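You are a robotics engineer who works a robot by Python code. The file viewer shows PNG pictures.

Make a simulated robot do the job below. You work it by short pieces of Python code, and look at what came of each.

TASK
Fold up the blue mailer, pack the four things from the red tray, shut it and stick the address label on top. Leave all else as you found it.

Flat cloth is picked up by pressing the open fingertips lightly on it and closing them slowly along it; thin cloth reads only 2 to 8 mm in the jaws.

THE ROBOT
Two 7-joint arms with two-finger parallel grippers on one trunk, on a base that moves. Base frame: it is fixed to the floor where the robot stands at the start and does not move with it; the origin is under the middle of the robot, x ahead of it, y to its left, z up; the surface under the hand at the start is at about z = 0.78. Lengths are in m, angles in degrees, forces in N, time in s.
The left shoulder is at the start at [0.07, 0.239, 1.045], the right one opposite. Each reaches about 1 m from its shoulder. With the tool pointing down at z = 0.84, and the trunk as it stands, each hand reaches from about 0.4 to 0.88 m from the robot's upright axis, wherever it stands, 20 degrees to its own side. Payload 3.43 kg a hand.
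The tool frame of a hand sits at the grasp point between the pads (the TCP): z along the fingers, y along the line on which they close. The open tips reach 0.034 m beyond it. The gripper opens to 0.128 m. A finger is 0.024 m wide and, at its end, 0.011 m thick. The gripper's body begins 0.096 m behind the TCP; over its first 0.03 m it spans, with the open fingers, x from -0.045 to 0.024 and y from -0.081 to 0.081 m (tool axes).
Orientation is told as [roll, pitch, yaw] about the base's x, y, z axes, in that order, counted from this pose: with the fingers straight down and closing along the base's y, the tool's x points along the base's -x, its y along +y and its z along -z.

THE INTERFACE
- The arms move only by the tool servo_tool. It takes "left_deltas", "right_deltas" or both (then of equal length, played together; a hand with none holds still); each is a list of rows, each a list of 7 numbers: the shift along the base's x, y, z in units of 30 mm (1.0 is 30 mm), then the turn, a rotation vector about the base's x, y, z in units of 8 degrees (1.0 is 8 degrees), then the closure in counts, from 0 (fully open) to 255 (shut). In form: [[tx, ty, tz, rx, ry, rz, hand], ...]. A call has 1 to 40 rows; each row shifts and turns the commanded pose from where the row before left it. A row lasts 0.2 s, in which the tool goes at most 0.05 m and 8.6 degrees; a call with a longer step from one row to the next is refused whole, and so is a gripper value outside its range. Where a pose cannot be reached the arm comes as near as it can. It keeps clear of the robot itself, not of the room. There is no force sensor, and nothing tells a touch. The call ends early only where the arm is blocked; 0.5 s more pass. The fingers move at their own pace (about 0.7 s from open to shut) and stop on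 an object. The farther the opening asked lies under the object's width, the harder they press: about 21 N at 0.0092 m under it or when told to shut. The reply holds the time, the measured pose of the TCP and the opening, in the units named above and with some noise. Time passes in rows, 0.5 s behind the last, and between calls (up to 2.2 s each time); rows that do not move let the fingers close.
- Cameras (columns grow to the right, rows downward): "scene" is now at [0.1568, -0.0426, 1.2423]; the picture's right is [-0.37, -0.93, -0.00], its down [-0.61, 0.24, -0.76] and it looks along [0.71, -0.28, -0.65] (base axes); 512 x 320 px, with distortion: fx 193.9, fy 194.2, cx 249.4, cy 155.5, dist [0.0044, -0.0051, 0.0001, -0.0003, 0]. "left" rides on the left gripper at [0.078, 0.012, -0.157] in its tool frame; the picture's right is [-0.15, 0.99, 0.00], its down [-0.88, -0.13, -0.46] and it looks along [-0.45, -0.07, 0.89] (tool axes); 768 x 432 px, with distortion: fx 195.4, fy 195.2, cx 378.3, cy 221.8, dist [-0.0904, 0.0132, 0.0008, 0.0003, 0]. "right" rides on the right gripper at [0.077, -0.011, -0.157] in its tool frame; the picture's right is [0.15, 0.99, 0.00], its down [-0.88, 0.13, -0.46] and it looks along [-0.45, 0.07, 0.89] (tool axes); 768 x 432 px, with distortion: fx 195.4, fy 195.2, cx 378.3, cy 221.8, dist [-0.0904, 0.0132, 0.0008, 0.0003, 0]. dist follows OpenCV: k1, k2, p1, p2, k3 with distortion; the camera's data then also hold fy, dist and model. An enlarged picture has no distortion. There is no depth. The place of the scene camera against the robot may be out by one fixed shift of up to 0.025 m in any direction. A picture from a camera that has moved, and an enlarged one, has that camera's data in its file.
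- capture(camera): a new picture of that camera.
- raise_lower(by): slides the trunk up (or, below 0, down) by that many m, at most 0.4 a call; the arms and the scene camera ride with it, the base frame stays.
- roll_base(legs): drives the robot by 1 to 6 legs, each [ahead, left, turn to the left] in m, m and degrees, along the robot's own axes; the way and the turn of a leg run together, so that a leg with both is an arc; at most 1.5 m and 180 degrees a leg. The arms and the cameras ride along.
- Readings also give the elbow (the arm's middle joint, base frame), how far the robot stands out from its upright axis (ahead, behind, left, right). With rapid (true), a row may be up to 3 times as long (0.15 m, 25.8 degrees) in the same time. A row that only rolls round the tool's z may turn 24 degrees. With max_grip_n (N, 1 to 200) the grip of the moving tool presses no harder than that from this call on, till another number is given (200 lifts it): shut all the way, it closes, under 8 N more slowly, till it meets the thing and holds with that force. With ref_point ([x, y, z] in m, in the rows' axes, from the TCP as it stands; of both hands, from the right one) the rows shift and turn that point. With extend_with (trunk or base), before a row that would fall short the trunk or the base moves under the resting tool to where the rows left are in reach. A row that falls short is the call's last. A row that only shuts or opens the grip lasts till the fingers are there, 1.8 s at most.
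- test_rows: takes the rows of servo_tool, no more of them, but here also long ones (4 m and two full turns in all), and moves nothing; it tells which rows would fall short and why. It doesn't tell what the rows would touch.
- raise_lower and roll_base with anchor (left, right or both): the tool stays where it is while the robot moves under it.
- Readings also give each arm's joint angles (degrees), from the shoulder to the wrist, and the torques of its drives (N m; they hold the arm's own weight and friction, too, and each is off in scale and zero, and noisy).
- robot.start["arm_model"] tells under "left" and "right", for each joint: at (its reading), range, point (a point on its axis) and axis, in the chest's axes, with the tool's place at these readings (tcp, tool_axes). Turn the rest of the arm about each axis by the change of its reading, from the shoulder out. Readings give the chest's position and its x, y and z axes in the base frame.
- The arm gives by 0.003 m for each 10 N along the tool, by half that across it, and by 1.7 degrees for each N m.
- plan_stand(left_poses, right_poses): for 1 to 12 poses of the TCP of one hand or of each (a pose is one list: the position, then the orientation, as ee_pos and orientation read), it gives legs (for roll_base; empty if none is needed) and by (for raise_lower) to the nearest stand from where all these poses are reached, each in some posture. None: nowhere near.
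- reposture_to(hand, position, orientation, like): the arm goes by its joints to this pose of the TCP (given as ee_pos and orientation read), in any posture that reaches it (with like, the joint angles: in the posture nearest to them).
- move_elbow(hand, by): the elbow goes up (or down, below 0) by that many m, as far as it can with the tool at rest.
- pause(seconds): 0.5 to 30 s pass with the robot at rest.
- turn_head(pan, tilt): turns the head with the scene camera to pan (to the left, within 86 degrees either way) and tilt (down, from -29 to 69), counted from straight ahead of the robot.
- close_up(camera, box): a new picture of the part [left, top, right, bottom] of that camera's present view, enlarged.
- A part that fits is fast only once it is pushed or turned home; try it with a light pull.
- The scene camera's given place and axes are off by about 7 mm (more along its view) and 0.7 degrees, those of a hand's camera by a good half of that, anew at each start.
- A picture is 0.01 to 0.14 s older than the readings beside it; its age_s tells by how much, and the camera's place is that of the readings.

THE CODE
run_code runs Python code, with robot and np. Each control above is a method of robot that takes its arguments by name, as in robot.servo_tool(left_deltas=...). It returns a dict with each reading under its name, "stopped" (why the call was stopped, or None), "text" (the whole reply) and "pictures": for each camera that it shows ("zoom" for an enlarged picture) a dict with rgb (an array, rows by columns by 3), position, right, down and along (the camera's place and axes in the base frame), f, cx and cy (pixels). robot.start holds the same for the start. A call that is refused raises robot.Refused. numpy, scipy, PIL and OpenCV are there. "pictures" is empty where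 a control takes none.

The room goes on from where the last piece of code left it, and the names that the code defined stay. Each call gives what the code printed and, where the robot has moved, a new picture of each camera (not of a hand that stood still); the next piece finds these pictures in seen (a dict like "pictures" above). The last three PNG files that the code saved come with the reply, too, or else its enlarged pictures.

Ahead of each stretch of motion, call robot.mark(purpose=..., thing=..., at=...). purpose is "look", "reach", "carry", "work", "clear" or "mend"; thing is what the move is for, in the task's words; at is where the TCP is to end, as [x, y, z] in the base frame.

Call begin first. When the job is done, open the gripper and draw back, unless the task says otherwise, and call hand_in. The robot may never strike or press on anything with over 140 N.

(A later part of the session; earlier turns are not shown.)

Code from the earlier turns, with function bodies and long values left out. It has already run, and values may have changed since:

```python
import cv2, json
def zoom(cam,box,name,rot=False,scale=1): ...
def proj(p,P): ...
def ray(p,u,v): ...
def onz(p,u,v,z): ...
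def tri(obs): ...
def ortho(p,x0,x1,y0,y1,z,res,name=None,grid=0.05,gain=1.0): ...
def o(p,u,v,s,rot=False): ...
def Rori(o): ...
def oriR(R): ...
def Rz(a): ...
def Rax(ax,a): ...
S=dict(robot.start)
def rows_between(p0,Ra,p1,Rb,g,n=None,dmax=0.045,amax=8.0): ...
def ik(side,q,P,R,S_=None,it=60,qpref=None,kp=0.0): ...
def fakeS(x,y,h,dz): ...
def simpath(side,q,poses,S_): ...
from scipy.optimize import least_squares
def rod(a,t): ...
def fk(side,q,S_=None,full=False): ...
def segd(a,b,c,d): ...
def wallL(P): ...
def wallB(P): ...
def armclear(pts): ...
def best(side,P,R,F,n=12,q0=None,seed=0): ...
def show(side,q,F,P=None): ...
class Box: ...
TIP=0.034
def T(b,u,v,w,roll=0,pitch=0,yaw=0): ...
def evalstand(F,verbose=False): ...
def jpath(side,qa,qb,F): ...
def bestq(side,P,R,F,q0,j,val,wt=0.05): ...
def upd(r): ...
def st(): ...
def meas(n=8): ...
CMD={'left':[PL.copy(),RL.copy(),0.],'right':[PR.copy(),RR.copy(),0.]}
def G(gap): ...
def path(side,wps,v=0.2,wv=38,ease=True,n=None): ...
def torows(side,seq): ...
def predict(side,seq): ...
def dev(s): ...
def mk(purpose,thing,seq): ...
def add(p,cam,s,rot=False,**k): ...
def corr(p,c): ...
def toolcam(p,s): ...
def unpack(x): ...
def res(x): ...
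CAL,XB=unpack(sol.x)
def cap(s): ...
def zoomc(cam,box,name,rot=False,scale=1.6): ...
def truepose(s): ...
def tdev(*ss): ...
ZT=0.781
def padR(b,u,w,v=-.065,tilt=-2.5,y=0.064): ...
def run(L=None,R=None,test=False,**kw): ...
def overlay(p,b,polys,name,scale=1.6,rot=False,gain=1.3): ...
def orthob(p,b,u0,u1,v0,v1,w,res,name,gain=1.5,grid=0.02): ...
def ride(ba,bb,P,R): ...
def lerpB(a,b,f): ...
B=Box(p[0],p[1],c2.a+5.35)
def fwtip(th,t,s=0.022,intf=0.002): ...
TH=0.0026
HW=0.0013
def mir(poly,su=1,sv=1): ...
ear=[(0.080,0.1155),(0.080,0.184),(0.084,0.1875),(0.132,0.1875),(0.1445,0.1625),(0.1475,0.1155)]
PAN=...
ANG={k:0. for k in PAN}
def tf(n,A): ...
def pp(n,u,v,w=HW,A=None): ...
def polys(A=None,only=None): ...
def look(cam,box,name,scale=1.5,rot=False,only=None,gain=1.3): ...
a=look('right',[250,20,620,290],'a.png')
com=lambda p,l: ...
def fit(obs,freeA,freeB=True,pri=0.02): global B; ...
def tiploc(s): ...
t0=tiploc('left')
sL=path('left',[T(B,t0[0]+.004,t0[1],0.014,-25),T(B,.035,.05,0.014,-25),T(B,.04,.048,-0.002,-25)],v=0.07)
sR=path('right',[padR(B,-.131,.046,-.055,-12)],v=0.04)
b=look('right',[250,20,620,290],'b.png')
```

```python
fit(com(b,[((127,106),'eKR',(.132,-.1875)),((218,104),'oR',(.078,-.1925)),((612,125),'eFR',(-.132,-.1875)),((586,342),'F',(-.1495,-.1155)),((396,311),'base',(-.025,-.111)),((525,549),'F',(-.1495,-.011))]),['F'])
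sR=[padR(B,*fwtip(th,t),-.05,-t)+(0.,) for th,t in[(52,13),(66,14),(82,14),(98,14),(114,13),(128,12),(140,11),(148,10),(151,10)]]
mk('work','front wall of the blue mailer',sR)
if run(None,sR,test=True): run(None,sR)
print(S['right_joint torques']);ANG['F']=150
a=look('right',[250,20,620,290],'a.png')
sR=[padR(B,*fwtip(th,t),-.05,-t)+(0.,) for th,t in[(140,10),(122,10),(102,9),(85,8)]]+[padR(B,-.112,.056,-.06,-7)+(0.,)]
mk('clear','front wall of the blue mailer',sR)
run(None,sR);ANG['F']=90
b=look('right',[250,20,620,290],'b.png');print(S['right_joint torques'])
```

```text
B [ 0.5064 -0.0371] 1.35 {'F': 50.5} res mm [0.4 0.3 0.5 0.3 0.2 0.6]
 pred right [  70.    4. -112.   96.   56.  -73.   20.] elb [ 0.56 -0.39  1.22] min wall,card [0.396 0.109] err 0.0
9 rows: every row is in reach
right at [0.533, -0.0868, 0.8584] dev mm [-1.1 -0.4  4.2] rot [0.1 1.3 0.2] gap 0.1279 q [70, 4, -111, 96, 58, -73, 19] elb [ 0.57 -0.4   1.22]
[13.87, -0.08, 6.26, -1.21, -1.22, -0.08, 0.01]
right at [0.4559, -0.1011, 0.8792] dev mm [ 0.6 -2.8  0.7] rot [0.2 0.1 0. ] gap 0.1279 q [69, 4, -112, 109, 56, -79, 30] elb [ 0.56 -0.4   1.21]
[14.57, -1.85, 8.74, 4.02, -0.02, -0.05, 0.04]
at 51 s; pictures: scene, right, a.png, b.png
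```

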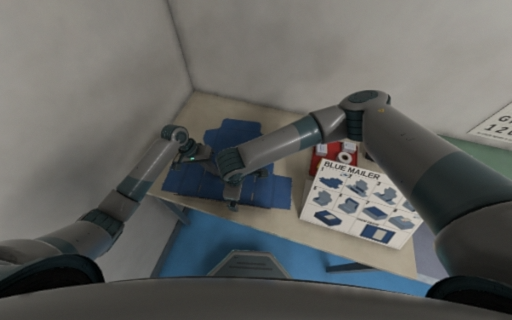

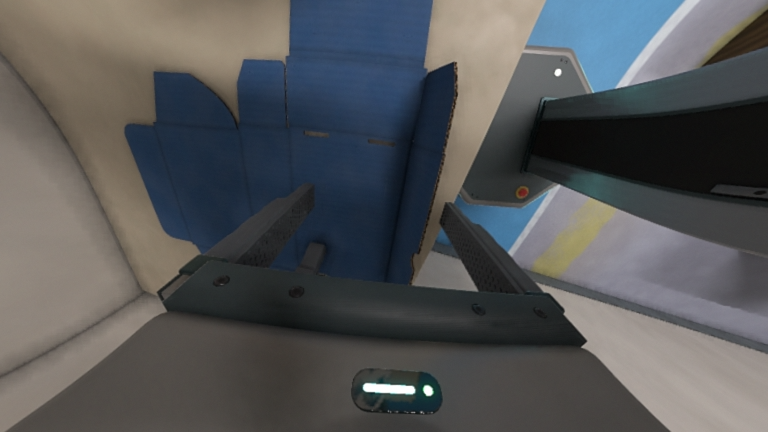

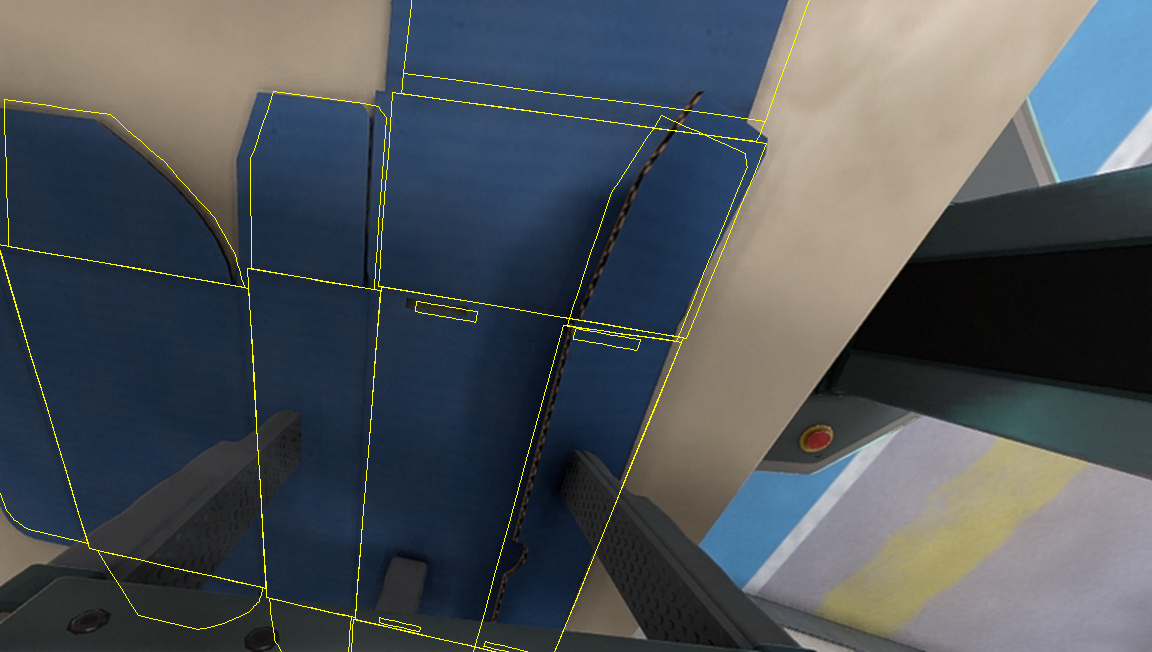

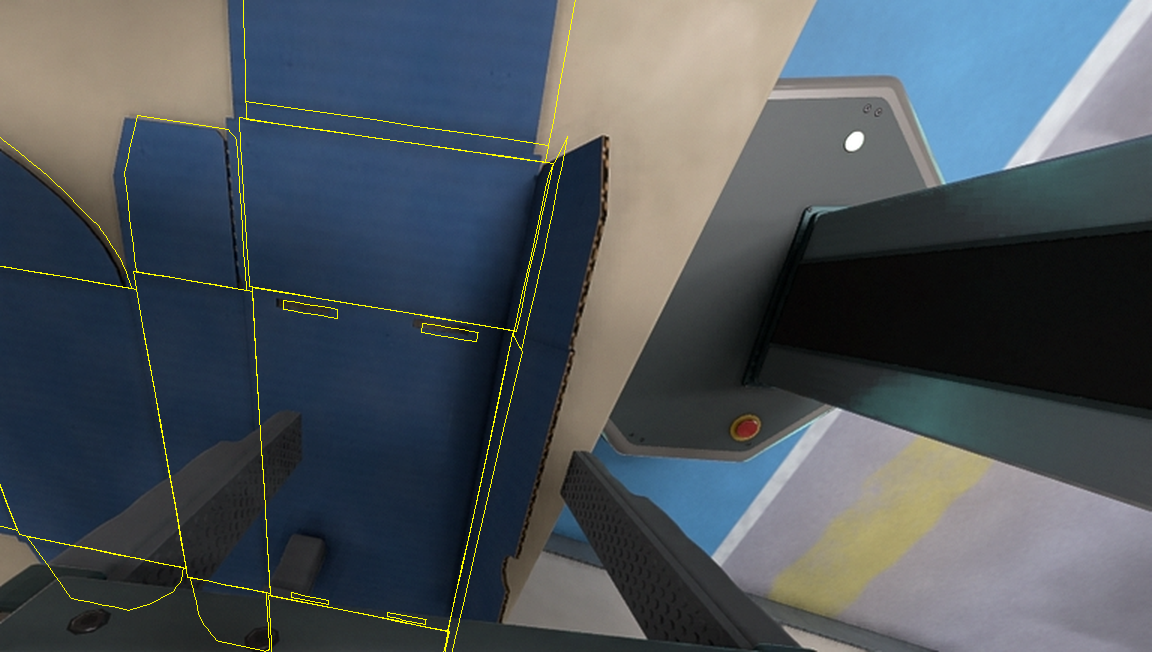

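```python
ANG['F']=140
fit(com(a,[((258,93),'eKR',(.132,-.1875)),((376,91),'oR',(.078,-.1925)),((699,92),'eFR',(-.132,-.1875)),((571,328),'F',(-.1495,-.1155)),((406,303),'base',(-.025,-.111)),((515,540),'F',(-.1495,-.011))]),['F'])
ANG['F']=70
fit(com(b,[((126,118),'eKR',(.132,-.1875)),((227,118),'oR',(.078,-.1925)),((605,137),'eFR',(-.132,-.1875)),((572,351),'F',(-.1495,-.1155)),((413,324),'base',(-.025,-.111)),((515,557),'F',(-.1495,-.011))]),['F'])
```

```text
B [ 0.5145 -0.0373] 1.43 {'F': 135.4} res mm [ 1.5  1.   6.7  2.  77.7  3.6]
B [ 0.5101 -0.0378] 2.25 {'F': 69.4} res mm [0.3 0.4 0.7 0.3 0.3 0.8]
at 51 s; pictures: none, as the robot has not moved
```

```python
Bkeep=B;ANG['F']=140
fit(com(a,[((258,93),'eKR',(.132,-.1875)),((376,91),'oR',(.078,-.1925)),((699,92),'eFR',(-.132,-.1875)),((571,328),'F',(-.1495,-.1155)),((406,303),'base',(.057,-.111)),((515,540),'F',(-.1495,-.011)),((101,122),'dR',(.215,-.171))]),['F','eFR'])
overlay(a,B,polys(),'a.png',1.5)
B=Bkeep;ANG['F']=69.4;ANG['eFR']=0
```

```text
B [ 0.51   -0.0382] 2.44 {'F': 139.9, 'eFR': -8.7} res mm [0.5 0.3 0.3 1.7 0.8 0.4 0.8]
at 51 s; pictures: a.png
```

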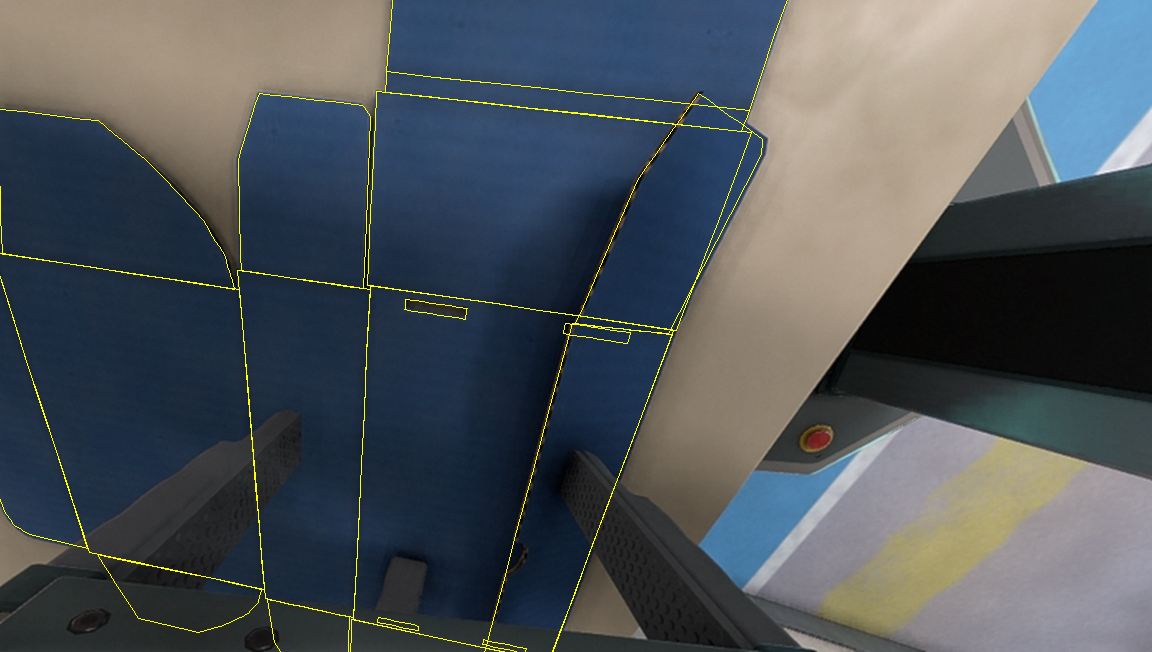

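```python
def wallframe(wall,th):
    a=np.radians(th);su=-1 if wall=='F' else 1
    up=np.array([su*np.cos(a),0,np.sin(a)]);inn=np.array([-su*np.sin(a),0,np.cos(a)])
    return np.array([su*.0765,0,HW]),up,inn
def eartip(wall,sv,th,phi,s=0.018,r=0.05,hv=0.012,hn=0.0055,gap=0.0):
    h,up,inn=wallframe(wall,th);out=np.array([0,sv,0.]);f=np.radians(phi)
    d=np.cos(f)*out+np.sin(f)*inn;n=np.sin(f)*out-np.cos(f)*inn
    return h+out*.1155+up*s+r*d+(HW+gap+hv*abs(np.sin(f))+hn*abs(np.cos(f)))*n
def fing(b,q,R,y): return b.P(*q)-R@np.array([0,y,TIP]),R
YN=0.0695
w=[fing(B,eartip('F',-1,69,0,0.035,0.0,gap=0.012),B.O(0,-18,90),YN),fing(B,eartip('F',-1,69,0,0.018,0.05,gap=0.006),B.O(0,-20,90),YN)]
sR=path('right',w,v=0.14)
for phi,th,t in[(5,70,20),(25,72,18),(50,73,17),(75,72,16),(100,69,14),(122,66,12),(142,63,10),(156,62,8),(163,62,8)]:
    sR.append(fing(B,eartip('F',-1,th,phi),B.O(0,-t,90),YN)+(0.,))
print([B.loc(P+R@np.array([0,YN,TIP])).round(3).tolist() for P,R,g in sR])
mk('work','right front ear of the blue mailer',sR)
if run(None,sR,test=True): run(None,sR)
print(S['right_joint torques']);ANG['eFR']=160;ANG['F']=62
a=look('right',[300,80,600,280],'a.png');b=look('left',[150,0,550,225],'b.png')
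```

```text
[[-0.119, -0.069, 0.049], [-0.113, -0.091, 0.039], [-0.107, -0.113, 0.028], [-0.102, -0.134, 0.022], [-0.097, -0.156, 0.016], [-0.095, -0.166, 0.014], [-0.086, -0.166, 0.017], [-0.072, -0.166, 0.022], [-0.054, -0.158, 0.027], [-0.04, -0.142, 0.032], [-0.035, -0.121, 0.037], [-0.038, -0.101, 0.038], [-0.048, -0.084, 0.036], [-0.058, -0.074, 0.032], [-0.064, -0.071, 0.029]]
 pred right [  71.    6. -115.  101.   57.  -71.   22.] elb [ 0.57 -0.4   1.22] min wall,card [0.417 0.081] err 0.0
15 rows: every row is in reach
right at [0.5144, -0.1074, 0.8529] dev mm [ 1.  1. -0.] rot [0.2 0.1 0.2] gap 0.1278 q [71, 6, -115, 101, 57, -72, 22] elb [ 0.57 -0.41  1.22]
[14.49, -2.25, 8.44, 3.27, -0.19, 0.0, 0.1]
at 55 s; pictures: scene, right, a.png, b.png
```

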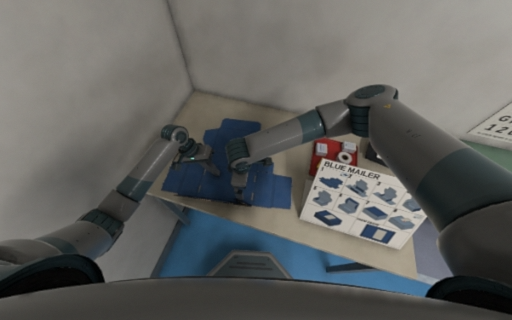

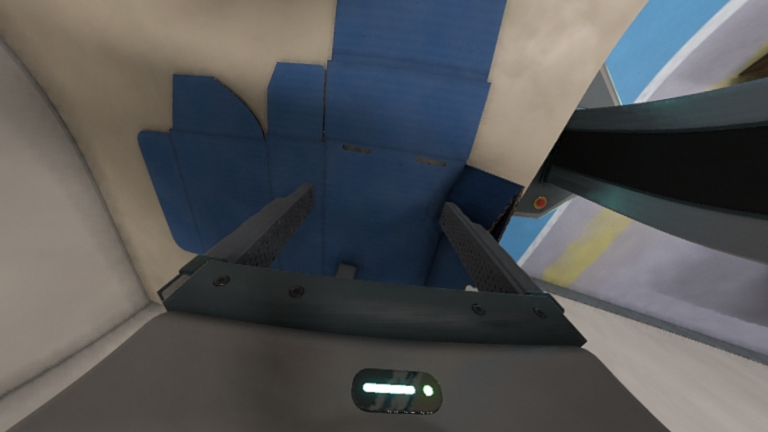

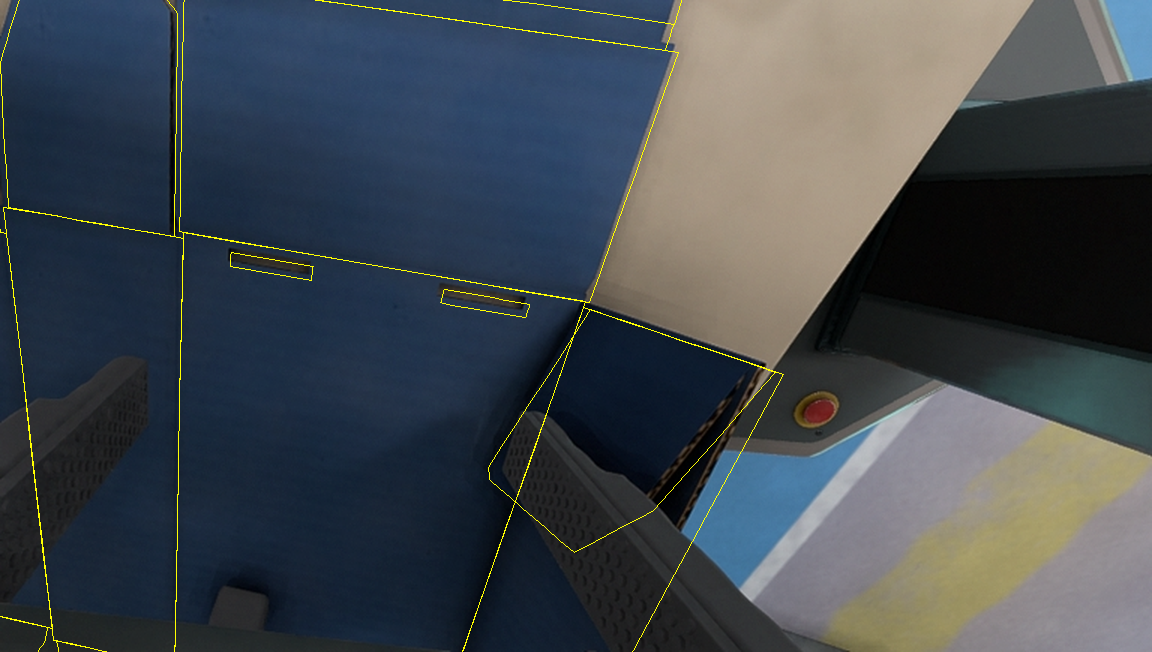

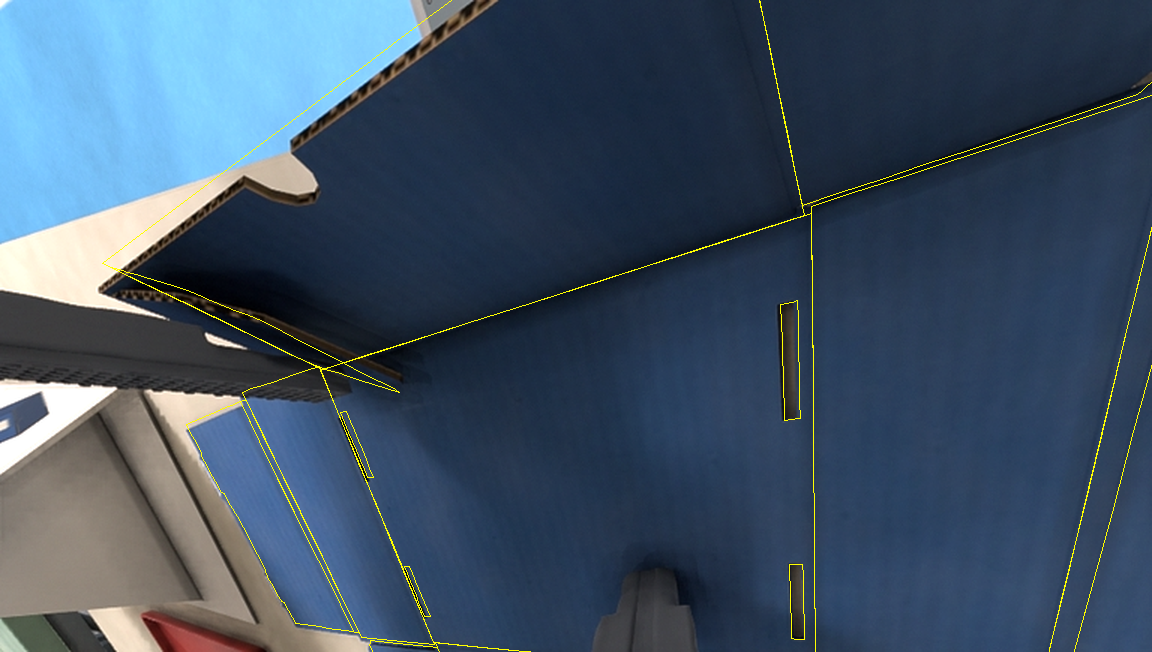

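```python
def onwall(b,wall,th,s,v,off=0.0):
    h,up,inn=wallframe(wall,th);t=(90-th)*(-1 if wall=='F' else 1)
    return T(b,*(h+up*s+np.array([0,v,0])+inn*off),0,t,90)
q1=fing(B,(-.060,-.066,.050),B.O(0,-10,90),YN)
q2=fing(B,(-.078,-.05,.088),B.O(0,-15,90),YN)
sR=path('right',[q1+(0.,),q2+(0.,),onwall(B,'F',69,0.097,-.032,0.0)+(G(0.045),),onwall(B,'F',69,0.07,-.032),onwall(B,'F',69,0.018,-.032)],v=0.1)
for P,R,g in sR:
    gap=0.128*(1-g/255);print(round(gap,3),B.loc(P+R@np.array([0,gap/2+.0055,TIP])).round(3),B.loc(P+R@np.array([0,-gap/2-.0055,TIP])).round(3))
run(None,sR,test=True)
```

```text
0.128 [-0.062 -0.069  0.038] [ 0.075 -0.069  0.059]
0.128 [-0.062 -0.065  0.053] [ 0.075 -0.065  0.079]
0.128 [-0.068 -0.059  0.067] [ 0.068 -0.059  0.097]
0.128 [-0.075 -0.053  0.081] [ 0.06  -0.053  0.115]
0.121 [-0.083 -0.048  0.087] [ 0.044 -0.048  0.122]
0.106 [-0.093 -0.045  0.086] [ 0.019 -0.045  0.119]
0.092 [-0.104 -0.042  0.084] [-0.006 -0.042  0.115]
0.077 [-0.114 -0.039  0.083] [-0.031 -0.039  0.111]
0.063 [-0.125 -0.036  0.082] [-0.055 -0.036  0.107]
0.048 [-0.135 -0.033  0.082] [-0.08  -0.033  0.103]
0.045 [-0.132 -0.032  0.068] [-0.08  -0.032  0.088]
0.045 [-0.125 -0.032  0.051] [-0.073 -0.032  0.071]
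0.045 [-0.119 -0.032  0.033] [-0.066 -0.032  0.053]
0.045 [-0.112 -0.032  0.016] [-0.06  -0.032  0.036]
0.045 [-0.109 -0.032  0.008] [-0.057 -0.032  0.028]
 pred right [  65.   -7. -123.  106.   41.  -85.   45.] elb [ 0.53 -0.32  1.18] min wall,card [0.401 0.107] err 0.0
15 rows: every row is in reach
at 55 s; pictures: scene
```

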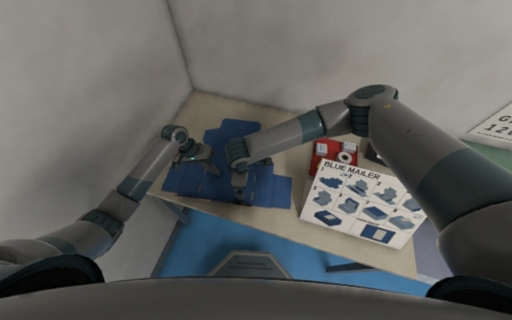

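```python
sR2=sR[:-1]+[sR[-1][:2]+(G(0.03),),sR[-1][:2]+(255.,)]
mk('reach','front wall of the blue mailer',sR2)
run(None,sR2);ANG['eFR']=83;ANG['F']=69
a=look('right',[200,40,600,280],'a.png');b=look('left',[150,0,550,225],'b.png')
```

```text
right at [0.4178, -0.075, 0.8297] dev mm [ 1.5 -1.4 -1.1] rot [-0.1 -0.   0.2] gap 0.0027 q [66, -7, -124, 106, 41, -85, 46] elb [ 0.53 -0.32  1.18]
at 59 s; pictures: scene, right, a.png, b.png
```

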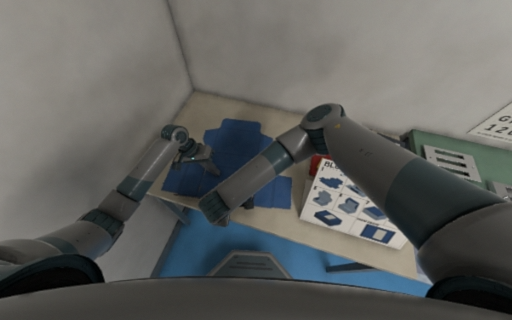

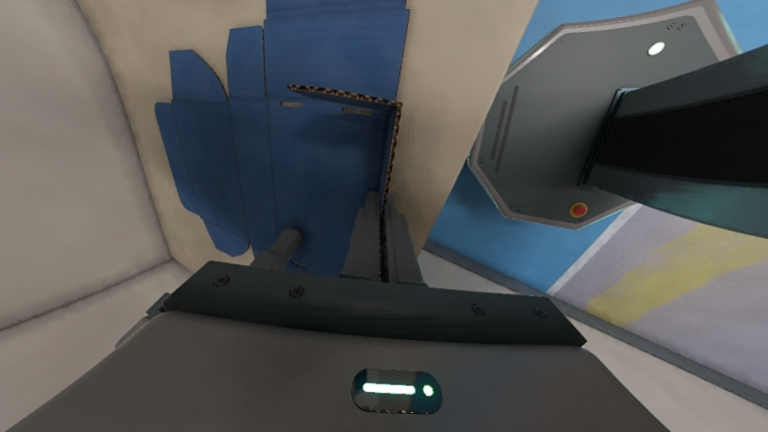

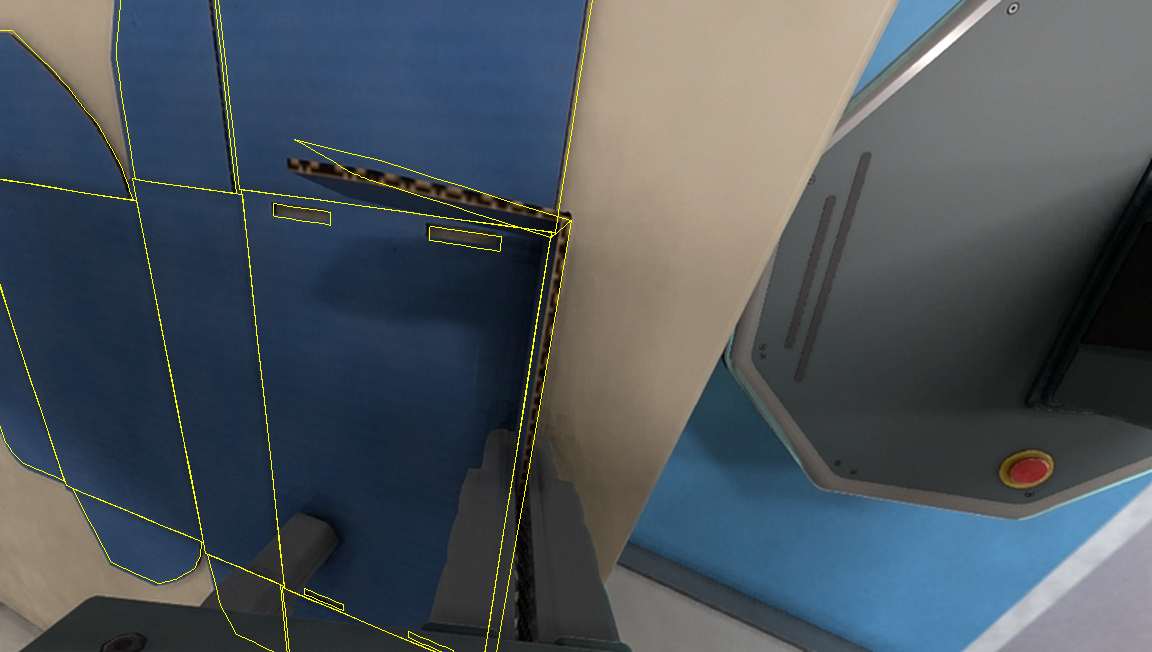

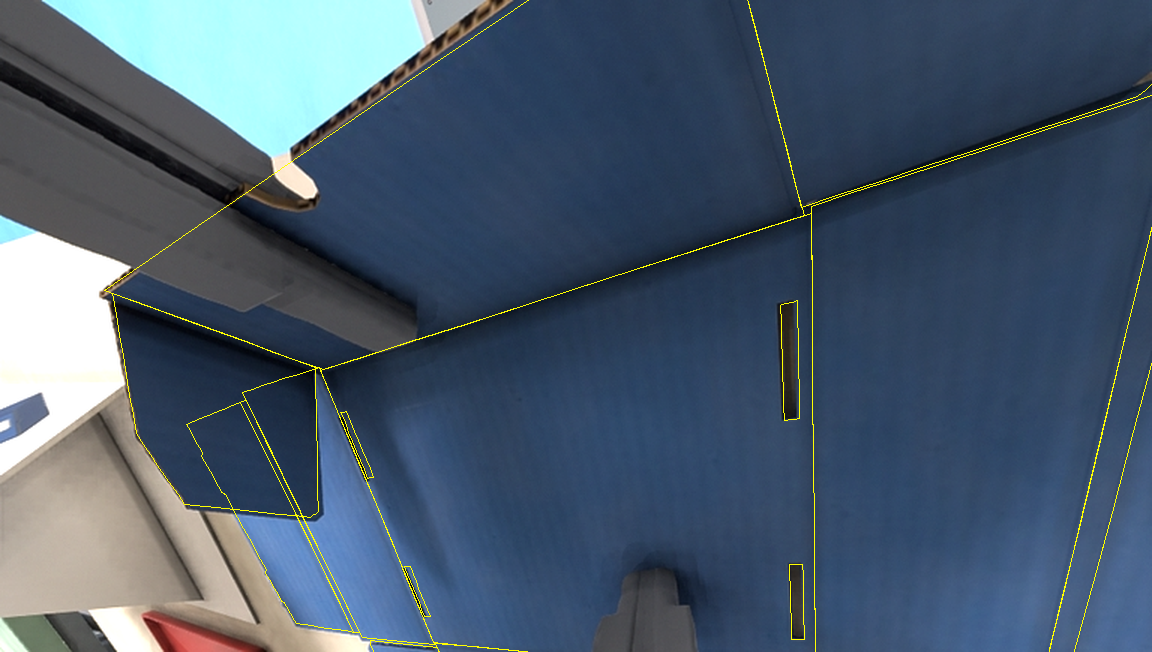

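```python
ANG['eFR']=87
def handboxes(g):
    h=0.064*(1-g/255)
    bx=[]
    for s in(1,-1):
        bx.append(('tip',[-.012,min(s*h,s*(h+.011)),0.0],[.012,max(s*h,s*(h+.011)),.034]))
        bx.append(('fin',[-.012,min(s*h,s*(h+.017)),-.096],[.012,max(s*h,s*(h+.017)),0.0]))
    bx+=[('body',[-.032,-.081,-.15],[.024,.081,-.096]),('flange',[-.042,-.042,-.29],[.042,.042,-.15]),('cam',[.04,-.03,-.205],[.118,.03,-.148])]
    return bx
def boxpts(lo,hi,d=0.012):
    g=[np.linspace(a,b,max(2,int((b-a)/d)+2)) for a,b in zip(lo,hi)]
    X=np.stack(np.meshgrid(*g,indexing='ij'),-1).reshape(-1,3)
    return X[((X==lo)|(X==hi)).any(1)]
def handpts(P,R,g,skip=()): return np.concatenate([boxpts(np.array(lo),np.array(hi)) for n,lo,hi in handboxes(g) if n not in skip])@R.T+P
def dist_hand(X,P,R,g,skip=()):
    Y=(X-P)@R;best=(9,'')
    for n,lo,hi in handboxes(g):
        if n in skip: continue
        d=np.maximum(np.array(lo)-Y,Y-np.array(hi));dd=np.where((d>0).any(1),np.linalg.norm(np.maximum(d,0),axis=1),d.max(1)).min()
        if dd<best[0]: best=(dd,n)
    return best
from matplotlib.path import Path as MP
def _pp2(po):
    po=np.array(po);e=np.concatenate([np.linspace(a,b,max(2,int(np.linalg.norm(a-b)/0.004))) for a,b in zip(po,np.roll(po,-1,0))])
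    g=np.stack(np.meshgrid(np.arange(po[:,0].min(),po[:,0].max(),.006),np.arange(po[:,1].min(),po[:,1].max(),.006)),-1).reshape(-1,2)
    return np.concatenate([e,g[MP(po).contains_points(g)]])
PPTS={n:np.c_[_pp2(v[3]),np.full(len(_pp2(v[3])),HW)] for n,v in PAN.items()}
def panelpts(n,A=None,b=None):
    R,t=tf(n,A or ANG);b=b or B;return (PPTS[n]@R.T+t)@b.R.T+b.c
g_=np.linspace(0,1,40)[:,None,None];h_=np.linspace(0,1,30)[None,:,None]
CARD=((XB['cBL']*(1-g_)+XB['cBR']*g_)*(1-h_)+(XB['cTL']*(1-g_)+XB['cTR']*g_)*h_).reshape(-1,3)
def check(L=None,R=None,panels=(),A=None):
    n=max(len(L or []),len(R or []));out={}
    def note(k,d,i,w=''):
        if k not in out or d<out[k][0]: out[k]=(round(float(d),3),i,w)
    for i in range(n):
        l=L[min(i,len(L)-1)] if L else CMD['left'];r=R[min(i,len(R)-1)] if R else CMD['right']
        Xl=handpts(*l);Xr=handpts(*r);d,w=dist_hand(Xl,*r);note('L-R',d,i,w)
        for s,h,X,q in(('L',l,Xl,L),('R',r,Xr,R)):
            if not q: continue
            note(s+'-wall',min(wallL(X),wallB(X)),i);d,w=dist_hand(CARD,*h);note(s+'-card',d,i,w)
            note(s+'-table(body)',handpts(*h,skip=('tip',))[:,2].min()-ZT,i)
            for pn in panels:
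                d,w=dist_hand(panelpts(pn,A[min(i,len(A)-1)] if A else None),*h);note(s+'-'+pn,d,i,w)
    print({k:v for k,v in out.items() if v[0]<0.05})
sR=path('right',[onwall(B,'F',77,0.017,-.032),onwall(B,'F',85,0.0155,-.032)],v=0.05,wv=20)
t0=tiploc('left');ANG['F']=85
w=[T(B,t0[0],t0[1]+.005,0.03,-25),T(B,-.02,.16,0.05,-18),T(B,-.06,.215,0.035,-10),T(B,-.10,.212,0.025,-8),T(B,*eartip('F',1,85,0,.02,.055,.011,.012,.008),-10)]
sL=path('left',w,v=0.16);n0=len(sL)
for phi,ro in[(6,10),(28,10),(52,11),(76,13),(100,16),(124,19),(144,22),(158,24),(164,24)]:
    sL.append(T(B,*eartip('F',1,85,phi,.021,.05,.011,.012),-ro)+(255.,))
check(sL[:n0],sR,['F','eFL']);check(sL,sR,['F']);run(sL,sR,test=True)
```

```text
Traceback (most recent call last):
  File "code50", line 23, in <module>
    from matplotlib.path import Path as MP
ModuleNotFoundError: No module named 'matplotlib'
at 59 s; pictures: none, as the robot has not moved
```

```python
def _pp2(po):
    po=np.array(po);e=np.concatenate([np.linspace(a,b,max(2,int(np.linalg.norm(a-b)/0.004))) for a,b in zip(po,np.roll(po,-1,0))])
    g=np.stack(np.meshgrid(np.arange(po[:,0].min(),po[:,0].max(),.006),np.arange(po[:,1].min(),po[:,1].max(),.006)),-1).reshape(-1,2)
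    c=(po*1000).astype(np.float32)
    return np.concatenate([e,g[[cv2.pointPolygonTest(c,(float(x*1000),float(y*1000)),False)>0 for x,y in g]]])
PPTS={}
for n,v in PAN.items(): q=_pp2(v[3]);PPTS[n]=np.c_[q,np.full(len(q),HW)]
def panelpts(n,A=None,b=None):
    R,t=tf(n,A or ANG);b=b or B;return (PPTS[n]@R.T+t)@b.R.T+b.c
g_=np.linspace(0,1,40)[:,None,None];h_=np.linspace(0,1,30)[None,:,None]
CARD=((XB['cBL']*(1-g_)+XB['cBR']*g_)*(1-h_)+(XB['cTL']*(1-g_)+XB['cTR']*g_)*h_).reshape(-1,3)
def check(L=None,R=None,panels=(),A=None,Bs=None,lim=0.05):
    n=max(len(L or []),len(R or []));out={}
    def note(k,d,i,w=''):
        if k not in out or d<out[k][0]: out[k]=(round(float(d),3),i,w)
    for i in range(n):
        l=L[min(i,len(L)-1)] if L else CMD['left'];r=R[min(i,len(R)-1)] if R else CMD['right']
        Xl=handpts(*l);Xr=handpts(*r);d,w=dist_hand(Xl,*r);note('L-R',d,i,w)
        for s,h,X,q in(('L',l,Xl,L),('R',r,Xr,R)):
            if q:
                note(s+'-wall',min(wallL(X),wallB(X)),i);d,w=dist_hand(CARD,*h);note(s+'-card',d,i,w)
                note(s+'-table(body)',handpts(*h,skip=('tip',))[:,2].min()-ZT,i)
            if q or Bs or A:
              for pn in panels:
                d,w=dist_hand(panelpts(pn,A[min(i,len(A)-1)] if A else None,Bs[min(i,len(Bs)-1)] if Bs else None),*h);note(s+'-'+pn,d,i,w)
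    print({k:v for k,v in out.items() if v[0]<lim})
sR=path('right',[onwall(B,'F',77,0.017,-.032),onwall(B,'F',85,0.0155,-.032)],v=0.05,wv=20)
t0=tiploc('left');ANG['F']=85
w=[T(B,t0[0],t0[1]+.005,0.03,-25),T(B,-.02,.16,0.05,-18),T(B,-.06,.215,0.035,-10),T(B,-.10,.212,0.025,-8),T(B,*eartip('F',1,85,0,.02,.055,.011,.012,.008),-10)]
sL=path('left',w,v=0.16);n0=len(sL)
for phi,ro in[(6,10),(28,10),(52,11),(76,13),(100,16),(124,19),(144,22),(158,24),(164,24)]:
    sL.append(T(B,*eartip('F',1,85,phi,.021,.05,.011,.012),-ro)+(255.,))
check(sL[:n0],sR,['F','eFL']);check(sL,sR,['F']);run(sL,sR,test=True)
```

```text
{'L-table(body)': (0.038, 0, ''), 'L-F': (0.045, 10, 'fin'), 'L-eFL': (0.005, 10, 'fin'), 'R-table(body)': (0.045, 0, ''), 'R-F': (-0.007, 2, 'fin')}
{'L-R': (0.048, 19, 'flange'), 'L-table(body)': (0.038, 0, ''), 'L-F': (0.017, 19, 'tip'), 'R-table(body)': (0.045, 0, ''), 'R-F': (-0.007, 2, 'fin')}
 pred left [  6.  33. -22. 112.  55. -92.  27.] elb [0.14 0.25 1.01] min wall,card [0.008 0.434] err 0.0
 pred right [  68.   -2. -118.  101.   57.  -73.   31.] elb [ 0.55 -0.35  1.2 ] min wall,card [0.388 0.107] err 0.0
20 rows: every row is in reach
at 59 s; pictures: scene
```

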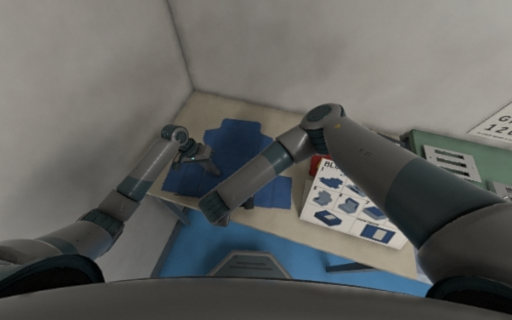

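```python
def trace(side,seq,q=None,S_=None):
    S_=S_ or S;q=np.array(S[side+'_joint angles']) if q is None else q
    for i,(P,R,g) in enumerate(seq):
        q,ep,er,pts=ik(side,q,P,R,S_);print(i,q.round().astype(int),pts[3].round(3),np.round(armclear(pts),3),round(ep,3))
    return q
w=[T(B,t0[0],t0[1]+.005,0.025,-22),T(B,-.02,.15,0.035,-10),T(B,-.055,.207,0.025,0),T(B,-.095,.205,0.02,0,-5),T(B,*eartip('F',1,85,0,.02,.055,.011,.012,.008),0,-5)]
sL=path('left',w,v=0.16);n0=len(sL)
for phi,ro in[(6,1),(28,3),(52,6),(76,10),(100,15),(124,19),(144,22),(158,24),(164,24)]:
    sL.append(T(B,*eartip('F',1,85,phi,.021,.05,.011,.012),-ro,-5)+(255.,))
trace('left',sL);check(sL[:n0],sR,['F','eFL']);check(sL,sR,['F'])
zoomc('scene',[60,100,220,260],'a.png',scale=2);
```

```text
0 [ 18  26 -27  97  53 -92  24] [0.219 0.218 1.007] [0.102 0.426] 0.0
1 [ 17  28 -27 101  51 -94  27] [0.213 0.232 1.012] [0.089 0.432] 0.0
2 [ 16  31 -27 104  50 -96  28] [0.198 0.25  1.019] [0.073 0.445] 0.0
3 [ 14  34 -27 107  49 -97  28] [0.184 0.267 1.026] [0.057 0.458] 0.0
4 [ 13  37 -26 110  48 -98  29] [0.169 0.283 1.035] [0.042 0.471] 0.0
5 [ 11  39 -27 112  44 -98  30] [0.154 0.296 1.042] [0.031 0.477] 0.0
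6 [  9  42 -28 114  41 -98  31] [0.136 0.308 1.049] [0.021 0.483] 0.0
7 [  2  44 -26 120  38 -94  33] [0.097 0.317 1.056] [0.015 0.488] 0.0
8 [  0  43 -27 123  35 -94  35] [0.089 0.309 1.048] [0.025 0.471] 0.0
9 [  1  42 -29 124  34 -95  36] [0.091 0.301 1.041] [0.032 0.458] 0.0
10 [  2  41 -28 122  35 -95  35] [0.101 0.298 1.039] [0.034 0.457] 0.0
11 [  4  41 -27 120  38 -94  34] [0.112 0.298 1.039] [0.033 0.463] 0.0
12 [  6  39 -27 117  41 -93  32] [0.127 0.293 1.036] [0.037 0.466] 0.0
13 [  8  38 -26 115  44 -92  31] [0.139 0.284 1.031] [0.044 0.465] 0.0
14 [  8  36 -25 113  48 -90  29] [0.141 0.276 1.025] [0.052 0.465] 0.0
15 [  7  35 -24 112  50 -88  29] [0.138 0.27  1.02 ] [0.059 0.463] 0.0
16 [  6  35 -23 113  52 -87  28] [0.13  0.265 1.016] [0.064 0.46 ] 0.0
17 [  4  34 -23 114  53 -86  28] [0.121 0.262 1.014] [0.067 0.459] 0.0
18 [  3  34 -23 114  52 -86  29] [0.117 0.261 1.013] [0.069 0.456] 0.0
{'L-table(body)': (0.039, 0, ''), 'L-F': (0.039, 9, 'fin'), 'L-eFL': (0.001, 7, 'fin'), 'R-table(body)': (0.045, 0, ''), 'R-F': (-0.007, 2, 'fin')}
{'L-R': (0.047, 18, 'flange'), 'L-table(body)': (0.039, 0, ''), 'L-F': (0.016, 18, 'fin'), 'R-table(body)': (0.045, 0, ''), 'R-F': (-0.007, 2, 'fin')}
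at 59 s; pictures: a.png
```

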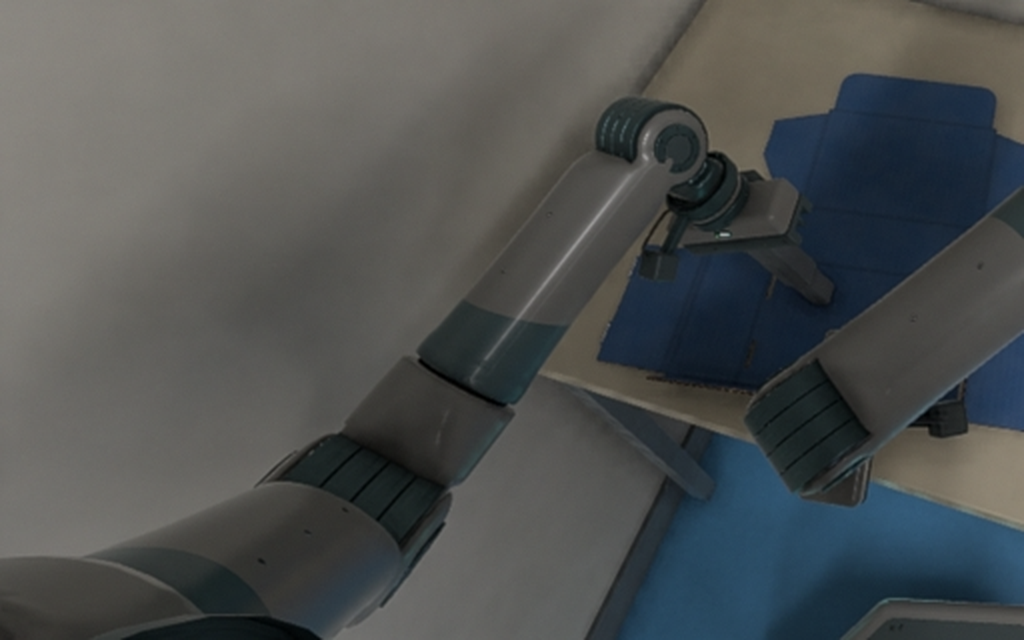

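```python
for j3 in(-26,-20,-14,-8,-2):
    q=bestq('left',*CMD['left'][:2],S,np.array(S['left_joint angles']),2,j3);show('left',q,S);print(fk('left',q,S,True)[2][3].round(4))
q=bestq('left',*CMD['left'][:2],S,np.array(S['left_joint angles']),2,-14)
w=[T(B,t0[0],t0[1]+.005,0.025,-24),T(B,-.02,.15,0.035,-16),T(B,-.055,.21,0.025,-8),T(B,-.10,.208,0.02,-8,-5),T(B,*eartip('F',1,85,0,.02,.055,.011,.012,.008),-8,-5)]
sL=path('left',w,v=0.16);n0=len(sL)
for phi,ro in[(6,8),(28,9),(52,11),(76,13),(100,16),(124,19),(144,22),(158,24),(164,24)]:
    sL.append(T(B,*eartip('F',1,85,phi,.021,.05,.011,.012),-ro,-5)+(255.,))
trace('left',sL,q);check(sL[:n0],sR,['F','eFL'])
```

```text
left [ 17.  25. -26.  94.  53. -90.  21.] elb [0.22 0.21 1.  ] clr [0.11 0.43] err None
[0.215  0.2109 1.0019]
   left [ 15.  21. -20.  94.  49. -94.  17.] elb [0.21 0.18 0.99] clr [0.14 0.43] err None
[0.2104 0.1841 0.9883]
   left [ 13.  16. -14.  94.  44. -99.  13.] elb [0.21 0.15 0.98] clr [0.17 0.43] err None
[0.2079 0.1544 0.9767]
   left [  12.   11.   -8.   94.   39. -103.    8.] elb [0.21 0.12 0.97] clr [0.18 0.43] err None
[0.2081 0.1223 0.9677]
   left [  12.    6.   -2.   94.   33. -106.    3.] elb [0.21 0.09 0.96] clr [0.18 0.42] err None
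[0.2112 0.0887 0.962 ]
0 [  14   17  -14   97   44 -101   15] [0.21  0.157 0.978] [0.164 0.431] 0.0
1 [  13   18  -13  100   44 -103   16] [0.203 0.169 0.98 ] [0.153 0.442] 0.0
2 [  11   21  -12  103   44 -104   16] [0.188 0.185 0.983] [0.139 0.459] 0.0
3 [  10   23  -11  105   45 -105   16] [0.173 0.2   0.986] [0.124 0.476] 0.0
4 [   8   26  -10  107   45 -105   16] [0.158 0.216 0.991] [0.11  0.493] 0.0
5 [   6   28   -9  109   43 -105   15] [0.142 0.23  0.996] [0.098 0.506] 0.0
6 [   4   30   -9  110   42 -105   15] [0.125 0.243 1.002] [0.087 0.517] 0.0
7 [  -1   32   -7  114   40 -103   15] [0.095 0.25  1.005] [0.083 0.524] 0.0
8 [ -7  33  -5 119  39 -99  15] [0.054 0.25  1.008] [0.087 0.529] 0.0
9 [ -7  31  -7 121  37 -99  17] [0.052 0.237 1.   ] [0.1   0.506] 0.0
10 [  -7   30   -8  122   36 -100   18] [0.055 0.23  0.996] [0.107 0.493] 0.0
11 [  -5   29   -9  121   35 -101   18] [0.068 0.227 0.993] [0.108 0.488] 0.0
12 [  -3   29   -9  118   37 -101   18] [0.085 0.227 0.992] [0.107 0.49 ] 0.0
13 [   0   28   -9  115   38 -101   17] [0.104 0.222 0.99 ] [0.109 0.488] 0.0
14 [   3   26  -10  114   39 -101   17] [0.121 0.212 0.985] [0.118 0.478] 0.0
15 [   3   24  -10  113   40 -101   17] [0.128 0.201 0.98 ] [0.128 0.469] 0.0
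16 [   3   23  -10  112   42 -100   17] [0.127 0.192 0.976] [0.138 0.463] 0.0
17 [  2  22  -9 113  44 -99  17] [0.119 0.184 0.973] [0.146 0.46 ] 0.0
18 [  0  21  -8 114  45 -98  17] [0.109 0.18  0.971] [0.152 0.459] 0.0
19 [ -1  21  -9 114  45 -98  17] [0.104 0.178 0.97 ] [0.154 0.456] 0.0
{'L-table(body)': (0.037, 0, ''), 'L-F': (0.044, 10, 'fin'), 'L-eFL': (0.009, 9, 'fin'), 'R-table(body)': (0.045, 0, ''), 'R-F': (-0.007, 2, 'fin')}
at 59 s; pictures: none, as the robot has not moved
```

```python
mk('reach','left front ear of the blue mailer',sL[:n0])
upd(robot.move_elbow(hand='left',by=-0.024));dev('left')
if run(sL[:n0],sR,test=True): run(sL[:n0],sR)
a=look('left',[200,60,600,285],'a.png')
```

```text
left at [0.5453, 0.0273, 0.8155] dev mm [1.2 1.2 5.7] rot [-0.2 -0.1 -0.5] gap 0.0001 q [14, 19, -17, 95, 48, -97, 15] elb [0.21 0.18 0.99]
 pred left [ -6.  34. -11. 122.  38. -97.  22.] elb [0.06 0.25 1.01] min wall,card [0.061 0.432] err 0.0
 pred right [  68.   -2. -118.  101.   57.  -73.   31.] elb [ 0.55 -0.35  1.2 ] min wall,card [0.388 0.107] err 0.0
11 rows: every row is in reach
left at [0.4006, 0.1331, 0.8341] dev mm [-0.3 -0.1  0.2] rot [ 0.1 -0.   0.1] gap 0.0001 q [-6, 37, -14, 122, 39, -94, 25] elb [0.06 0.27 1.02]
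right at [0.4315, -0.0731, 0.8321] dev mm [ 0.9 -0.1  0.5] rot [-0.1 -0.2 -0. ] gap 0.0027 q [68, -1, -117, 101, 56, -73, 31] elb [ 0.55 -0.35  1.2 ]
at 63 s; pictures: scene, right, left, a.png
```

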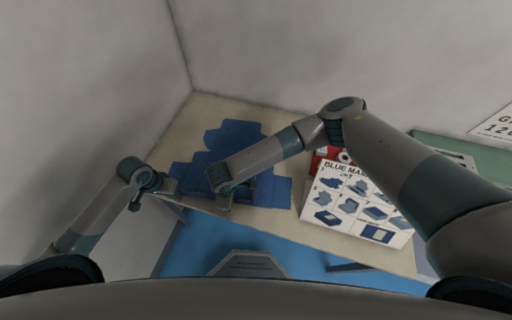

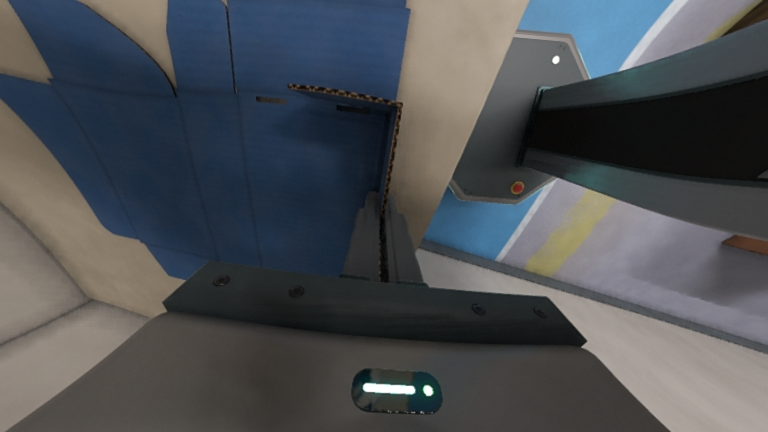

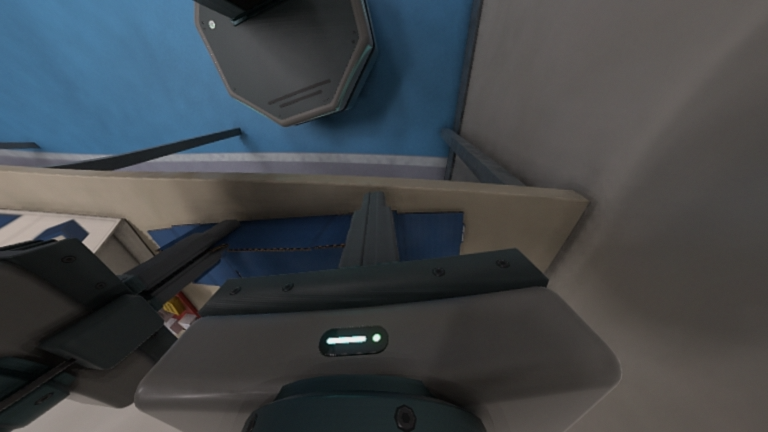

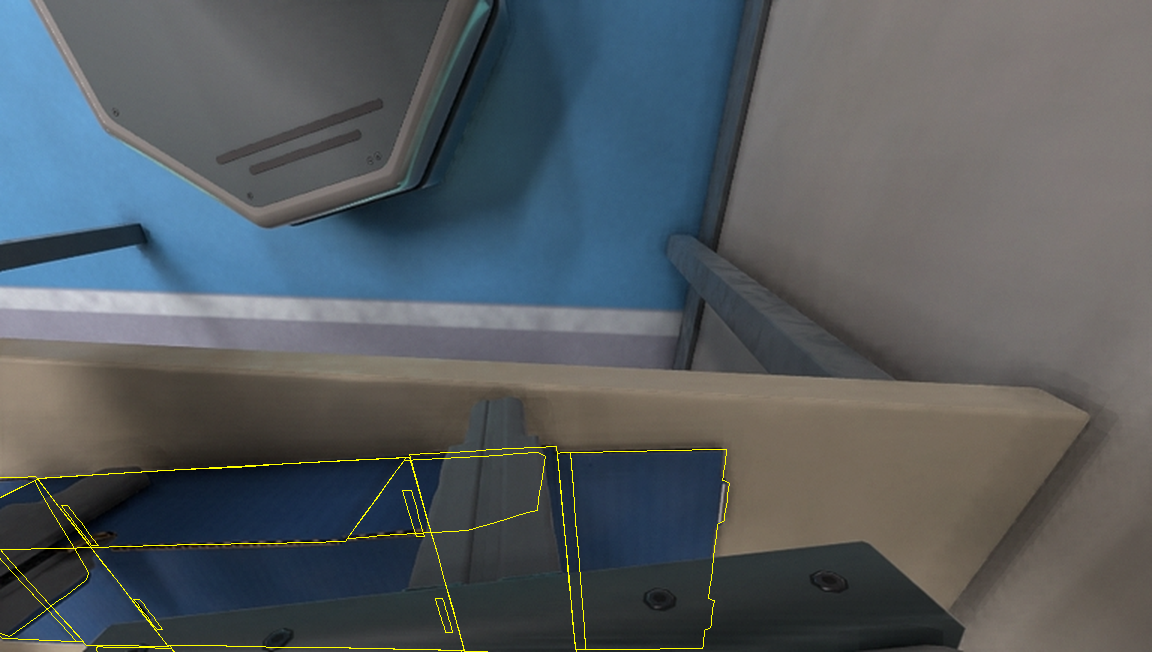

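```python
mk('work','left front ear of the blue mailer',sL)
if run(sL[n0:],None,test=True): run(sL[n0:],None)
ANG['eFL']=162
a=look('left',[200,100,500,270],'a.png')
```

```text
pred left [  0.  28. -15. 115.  49. -92.  23.] elb [0.1  0.22 0.99] min wall,card [0.068 0.456] err 0.0
9 rows: every row is in reach
left at [0.4531, 0.0462, 0.8381] dev mm [-1.3  0.6  1.4] rot [-0.1  0.1  0. ] gap 0.0001 q [0, 28, -14, 115, 49, -92, 23] elb [0.1  0.22 0.99]
at 65 s; pictures: scene, left, a.png
```

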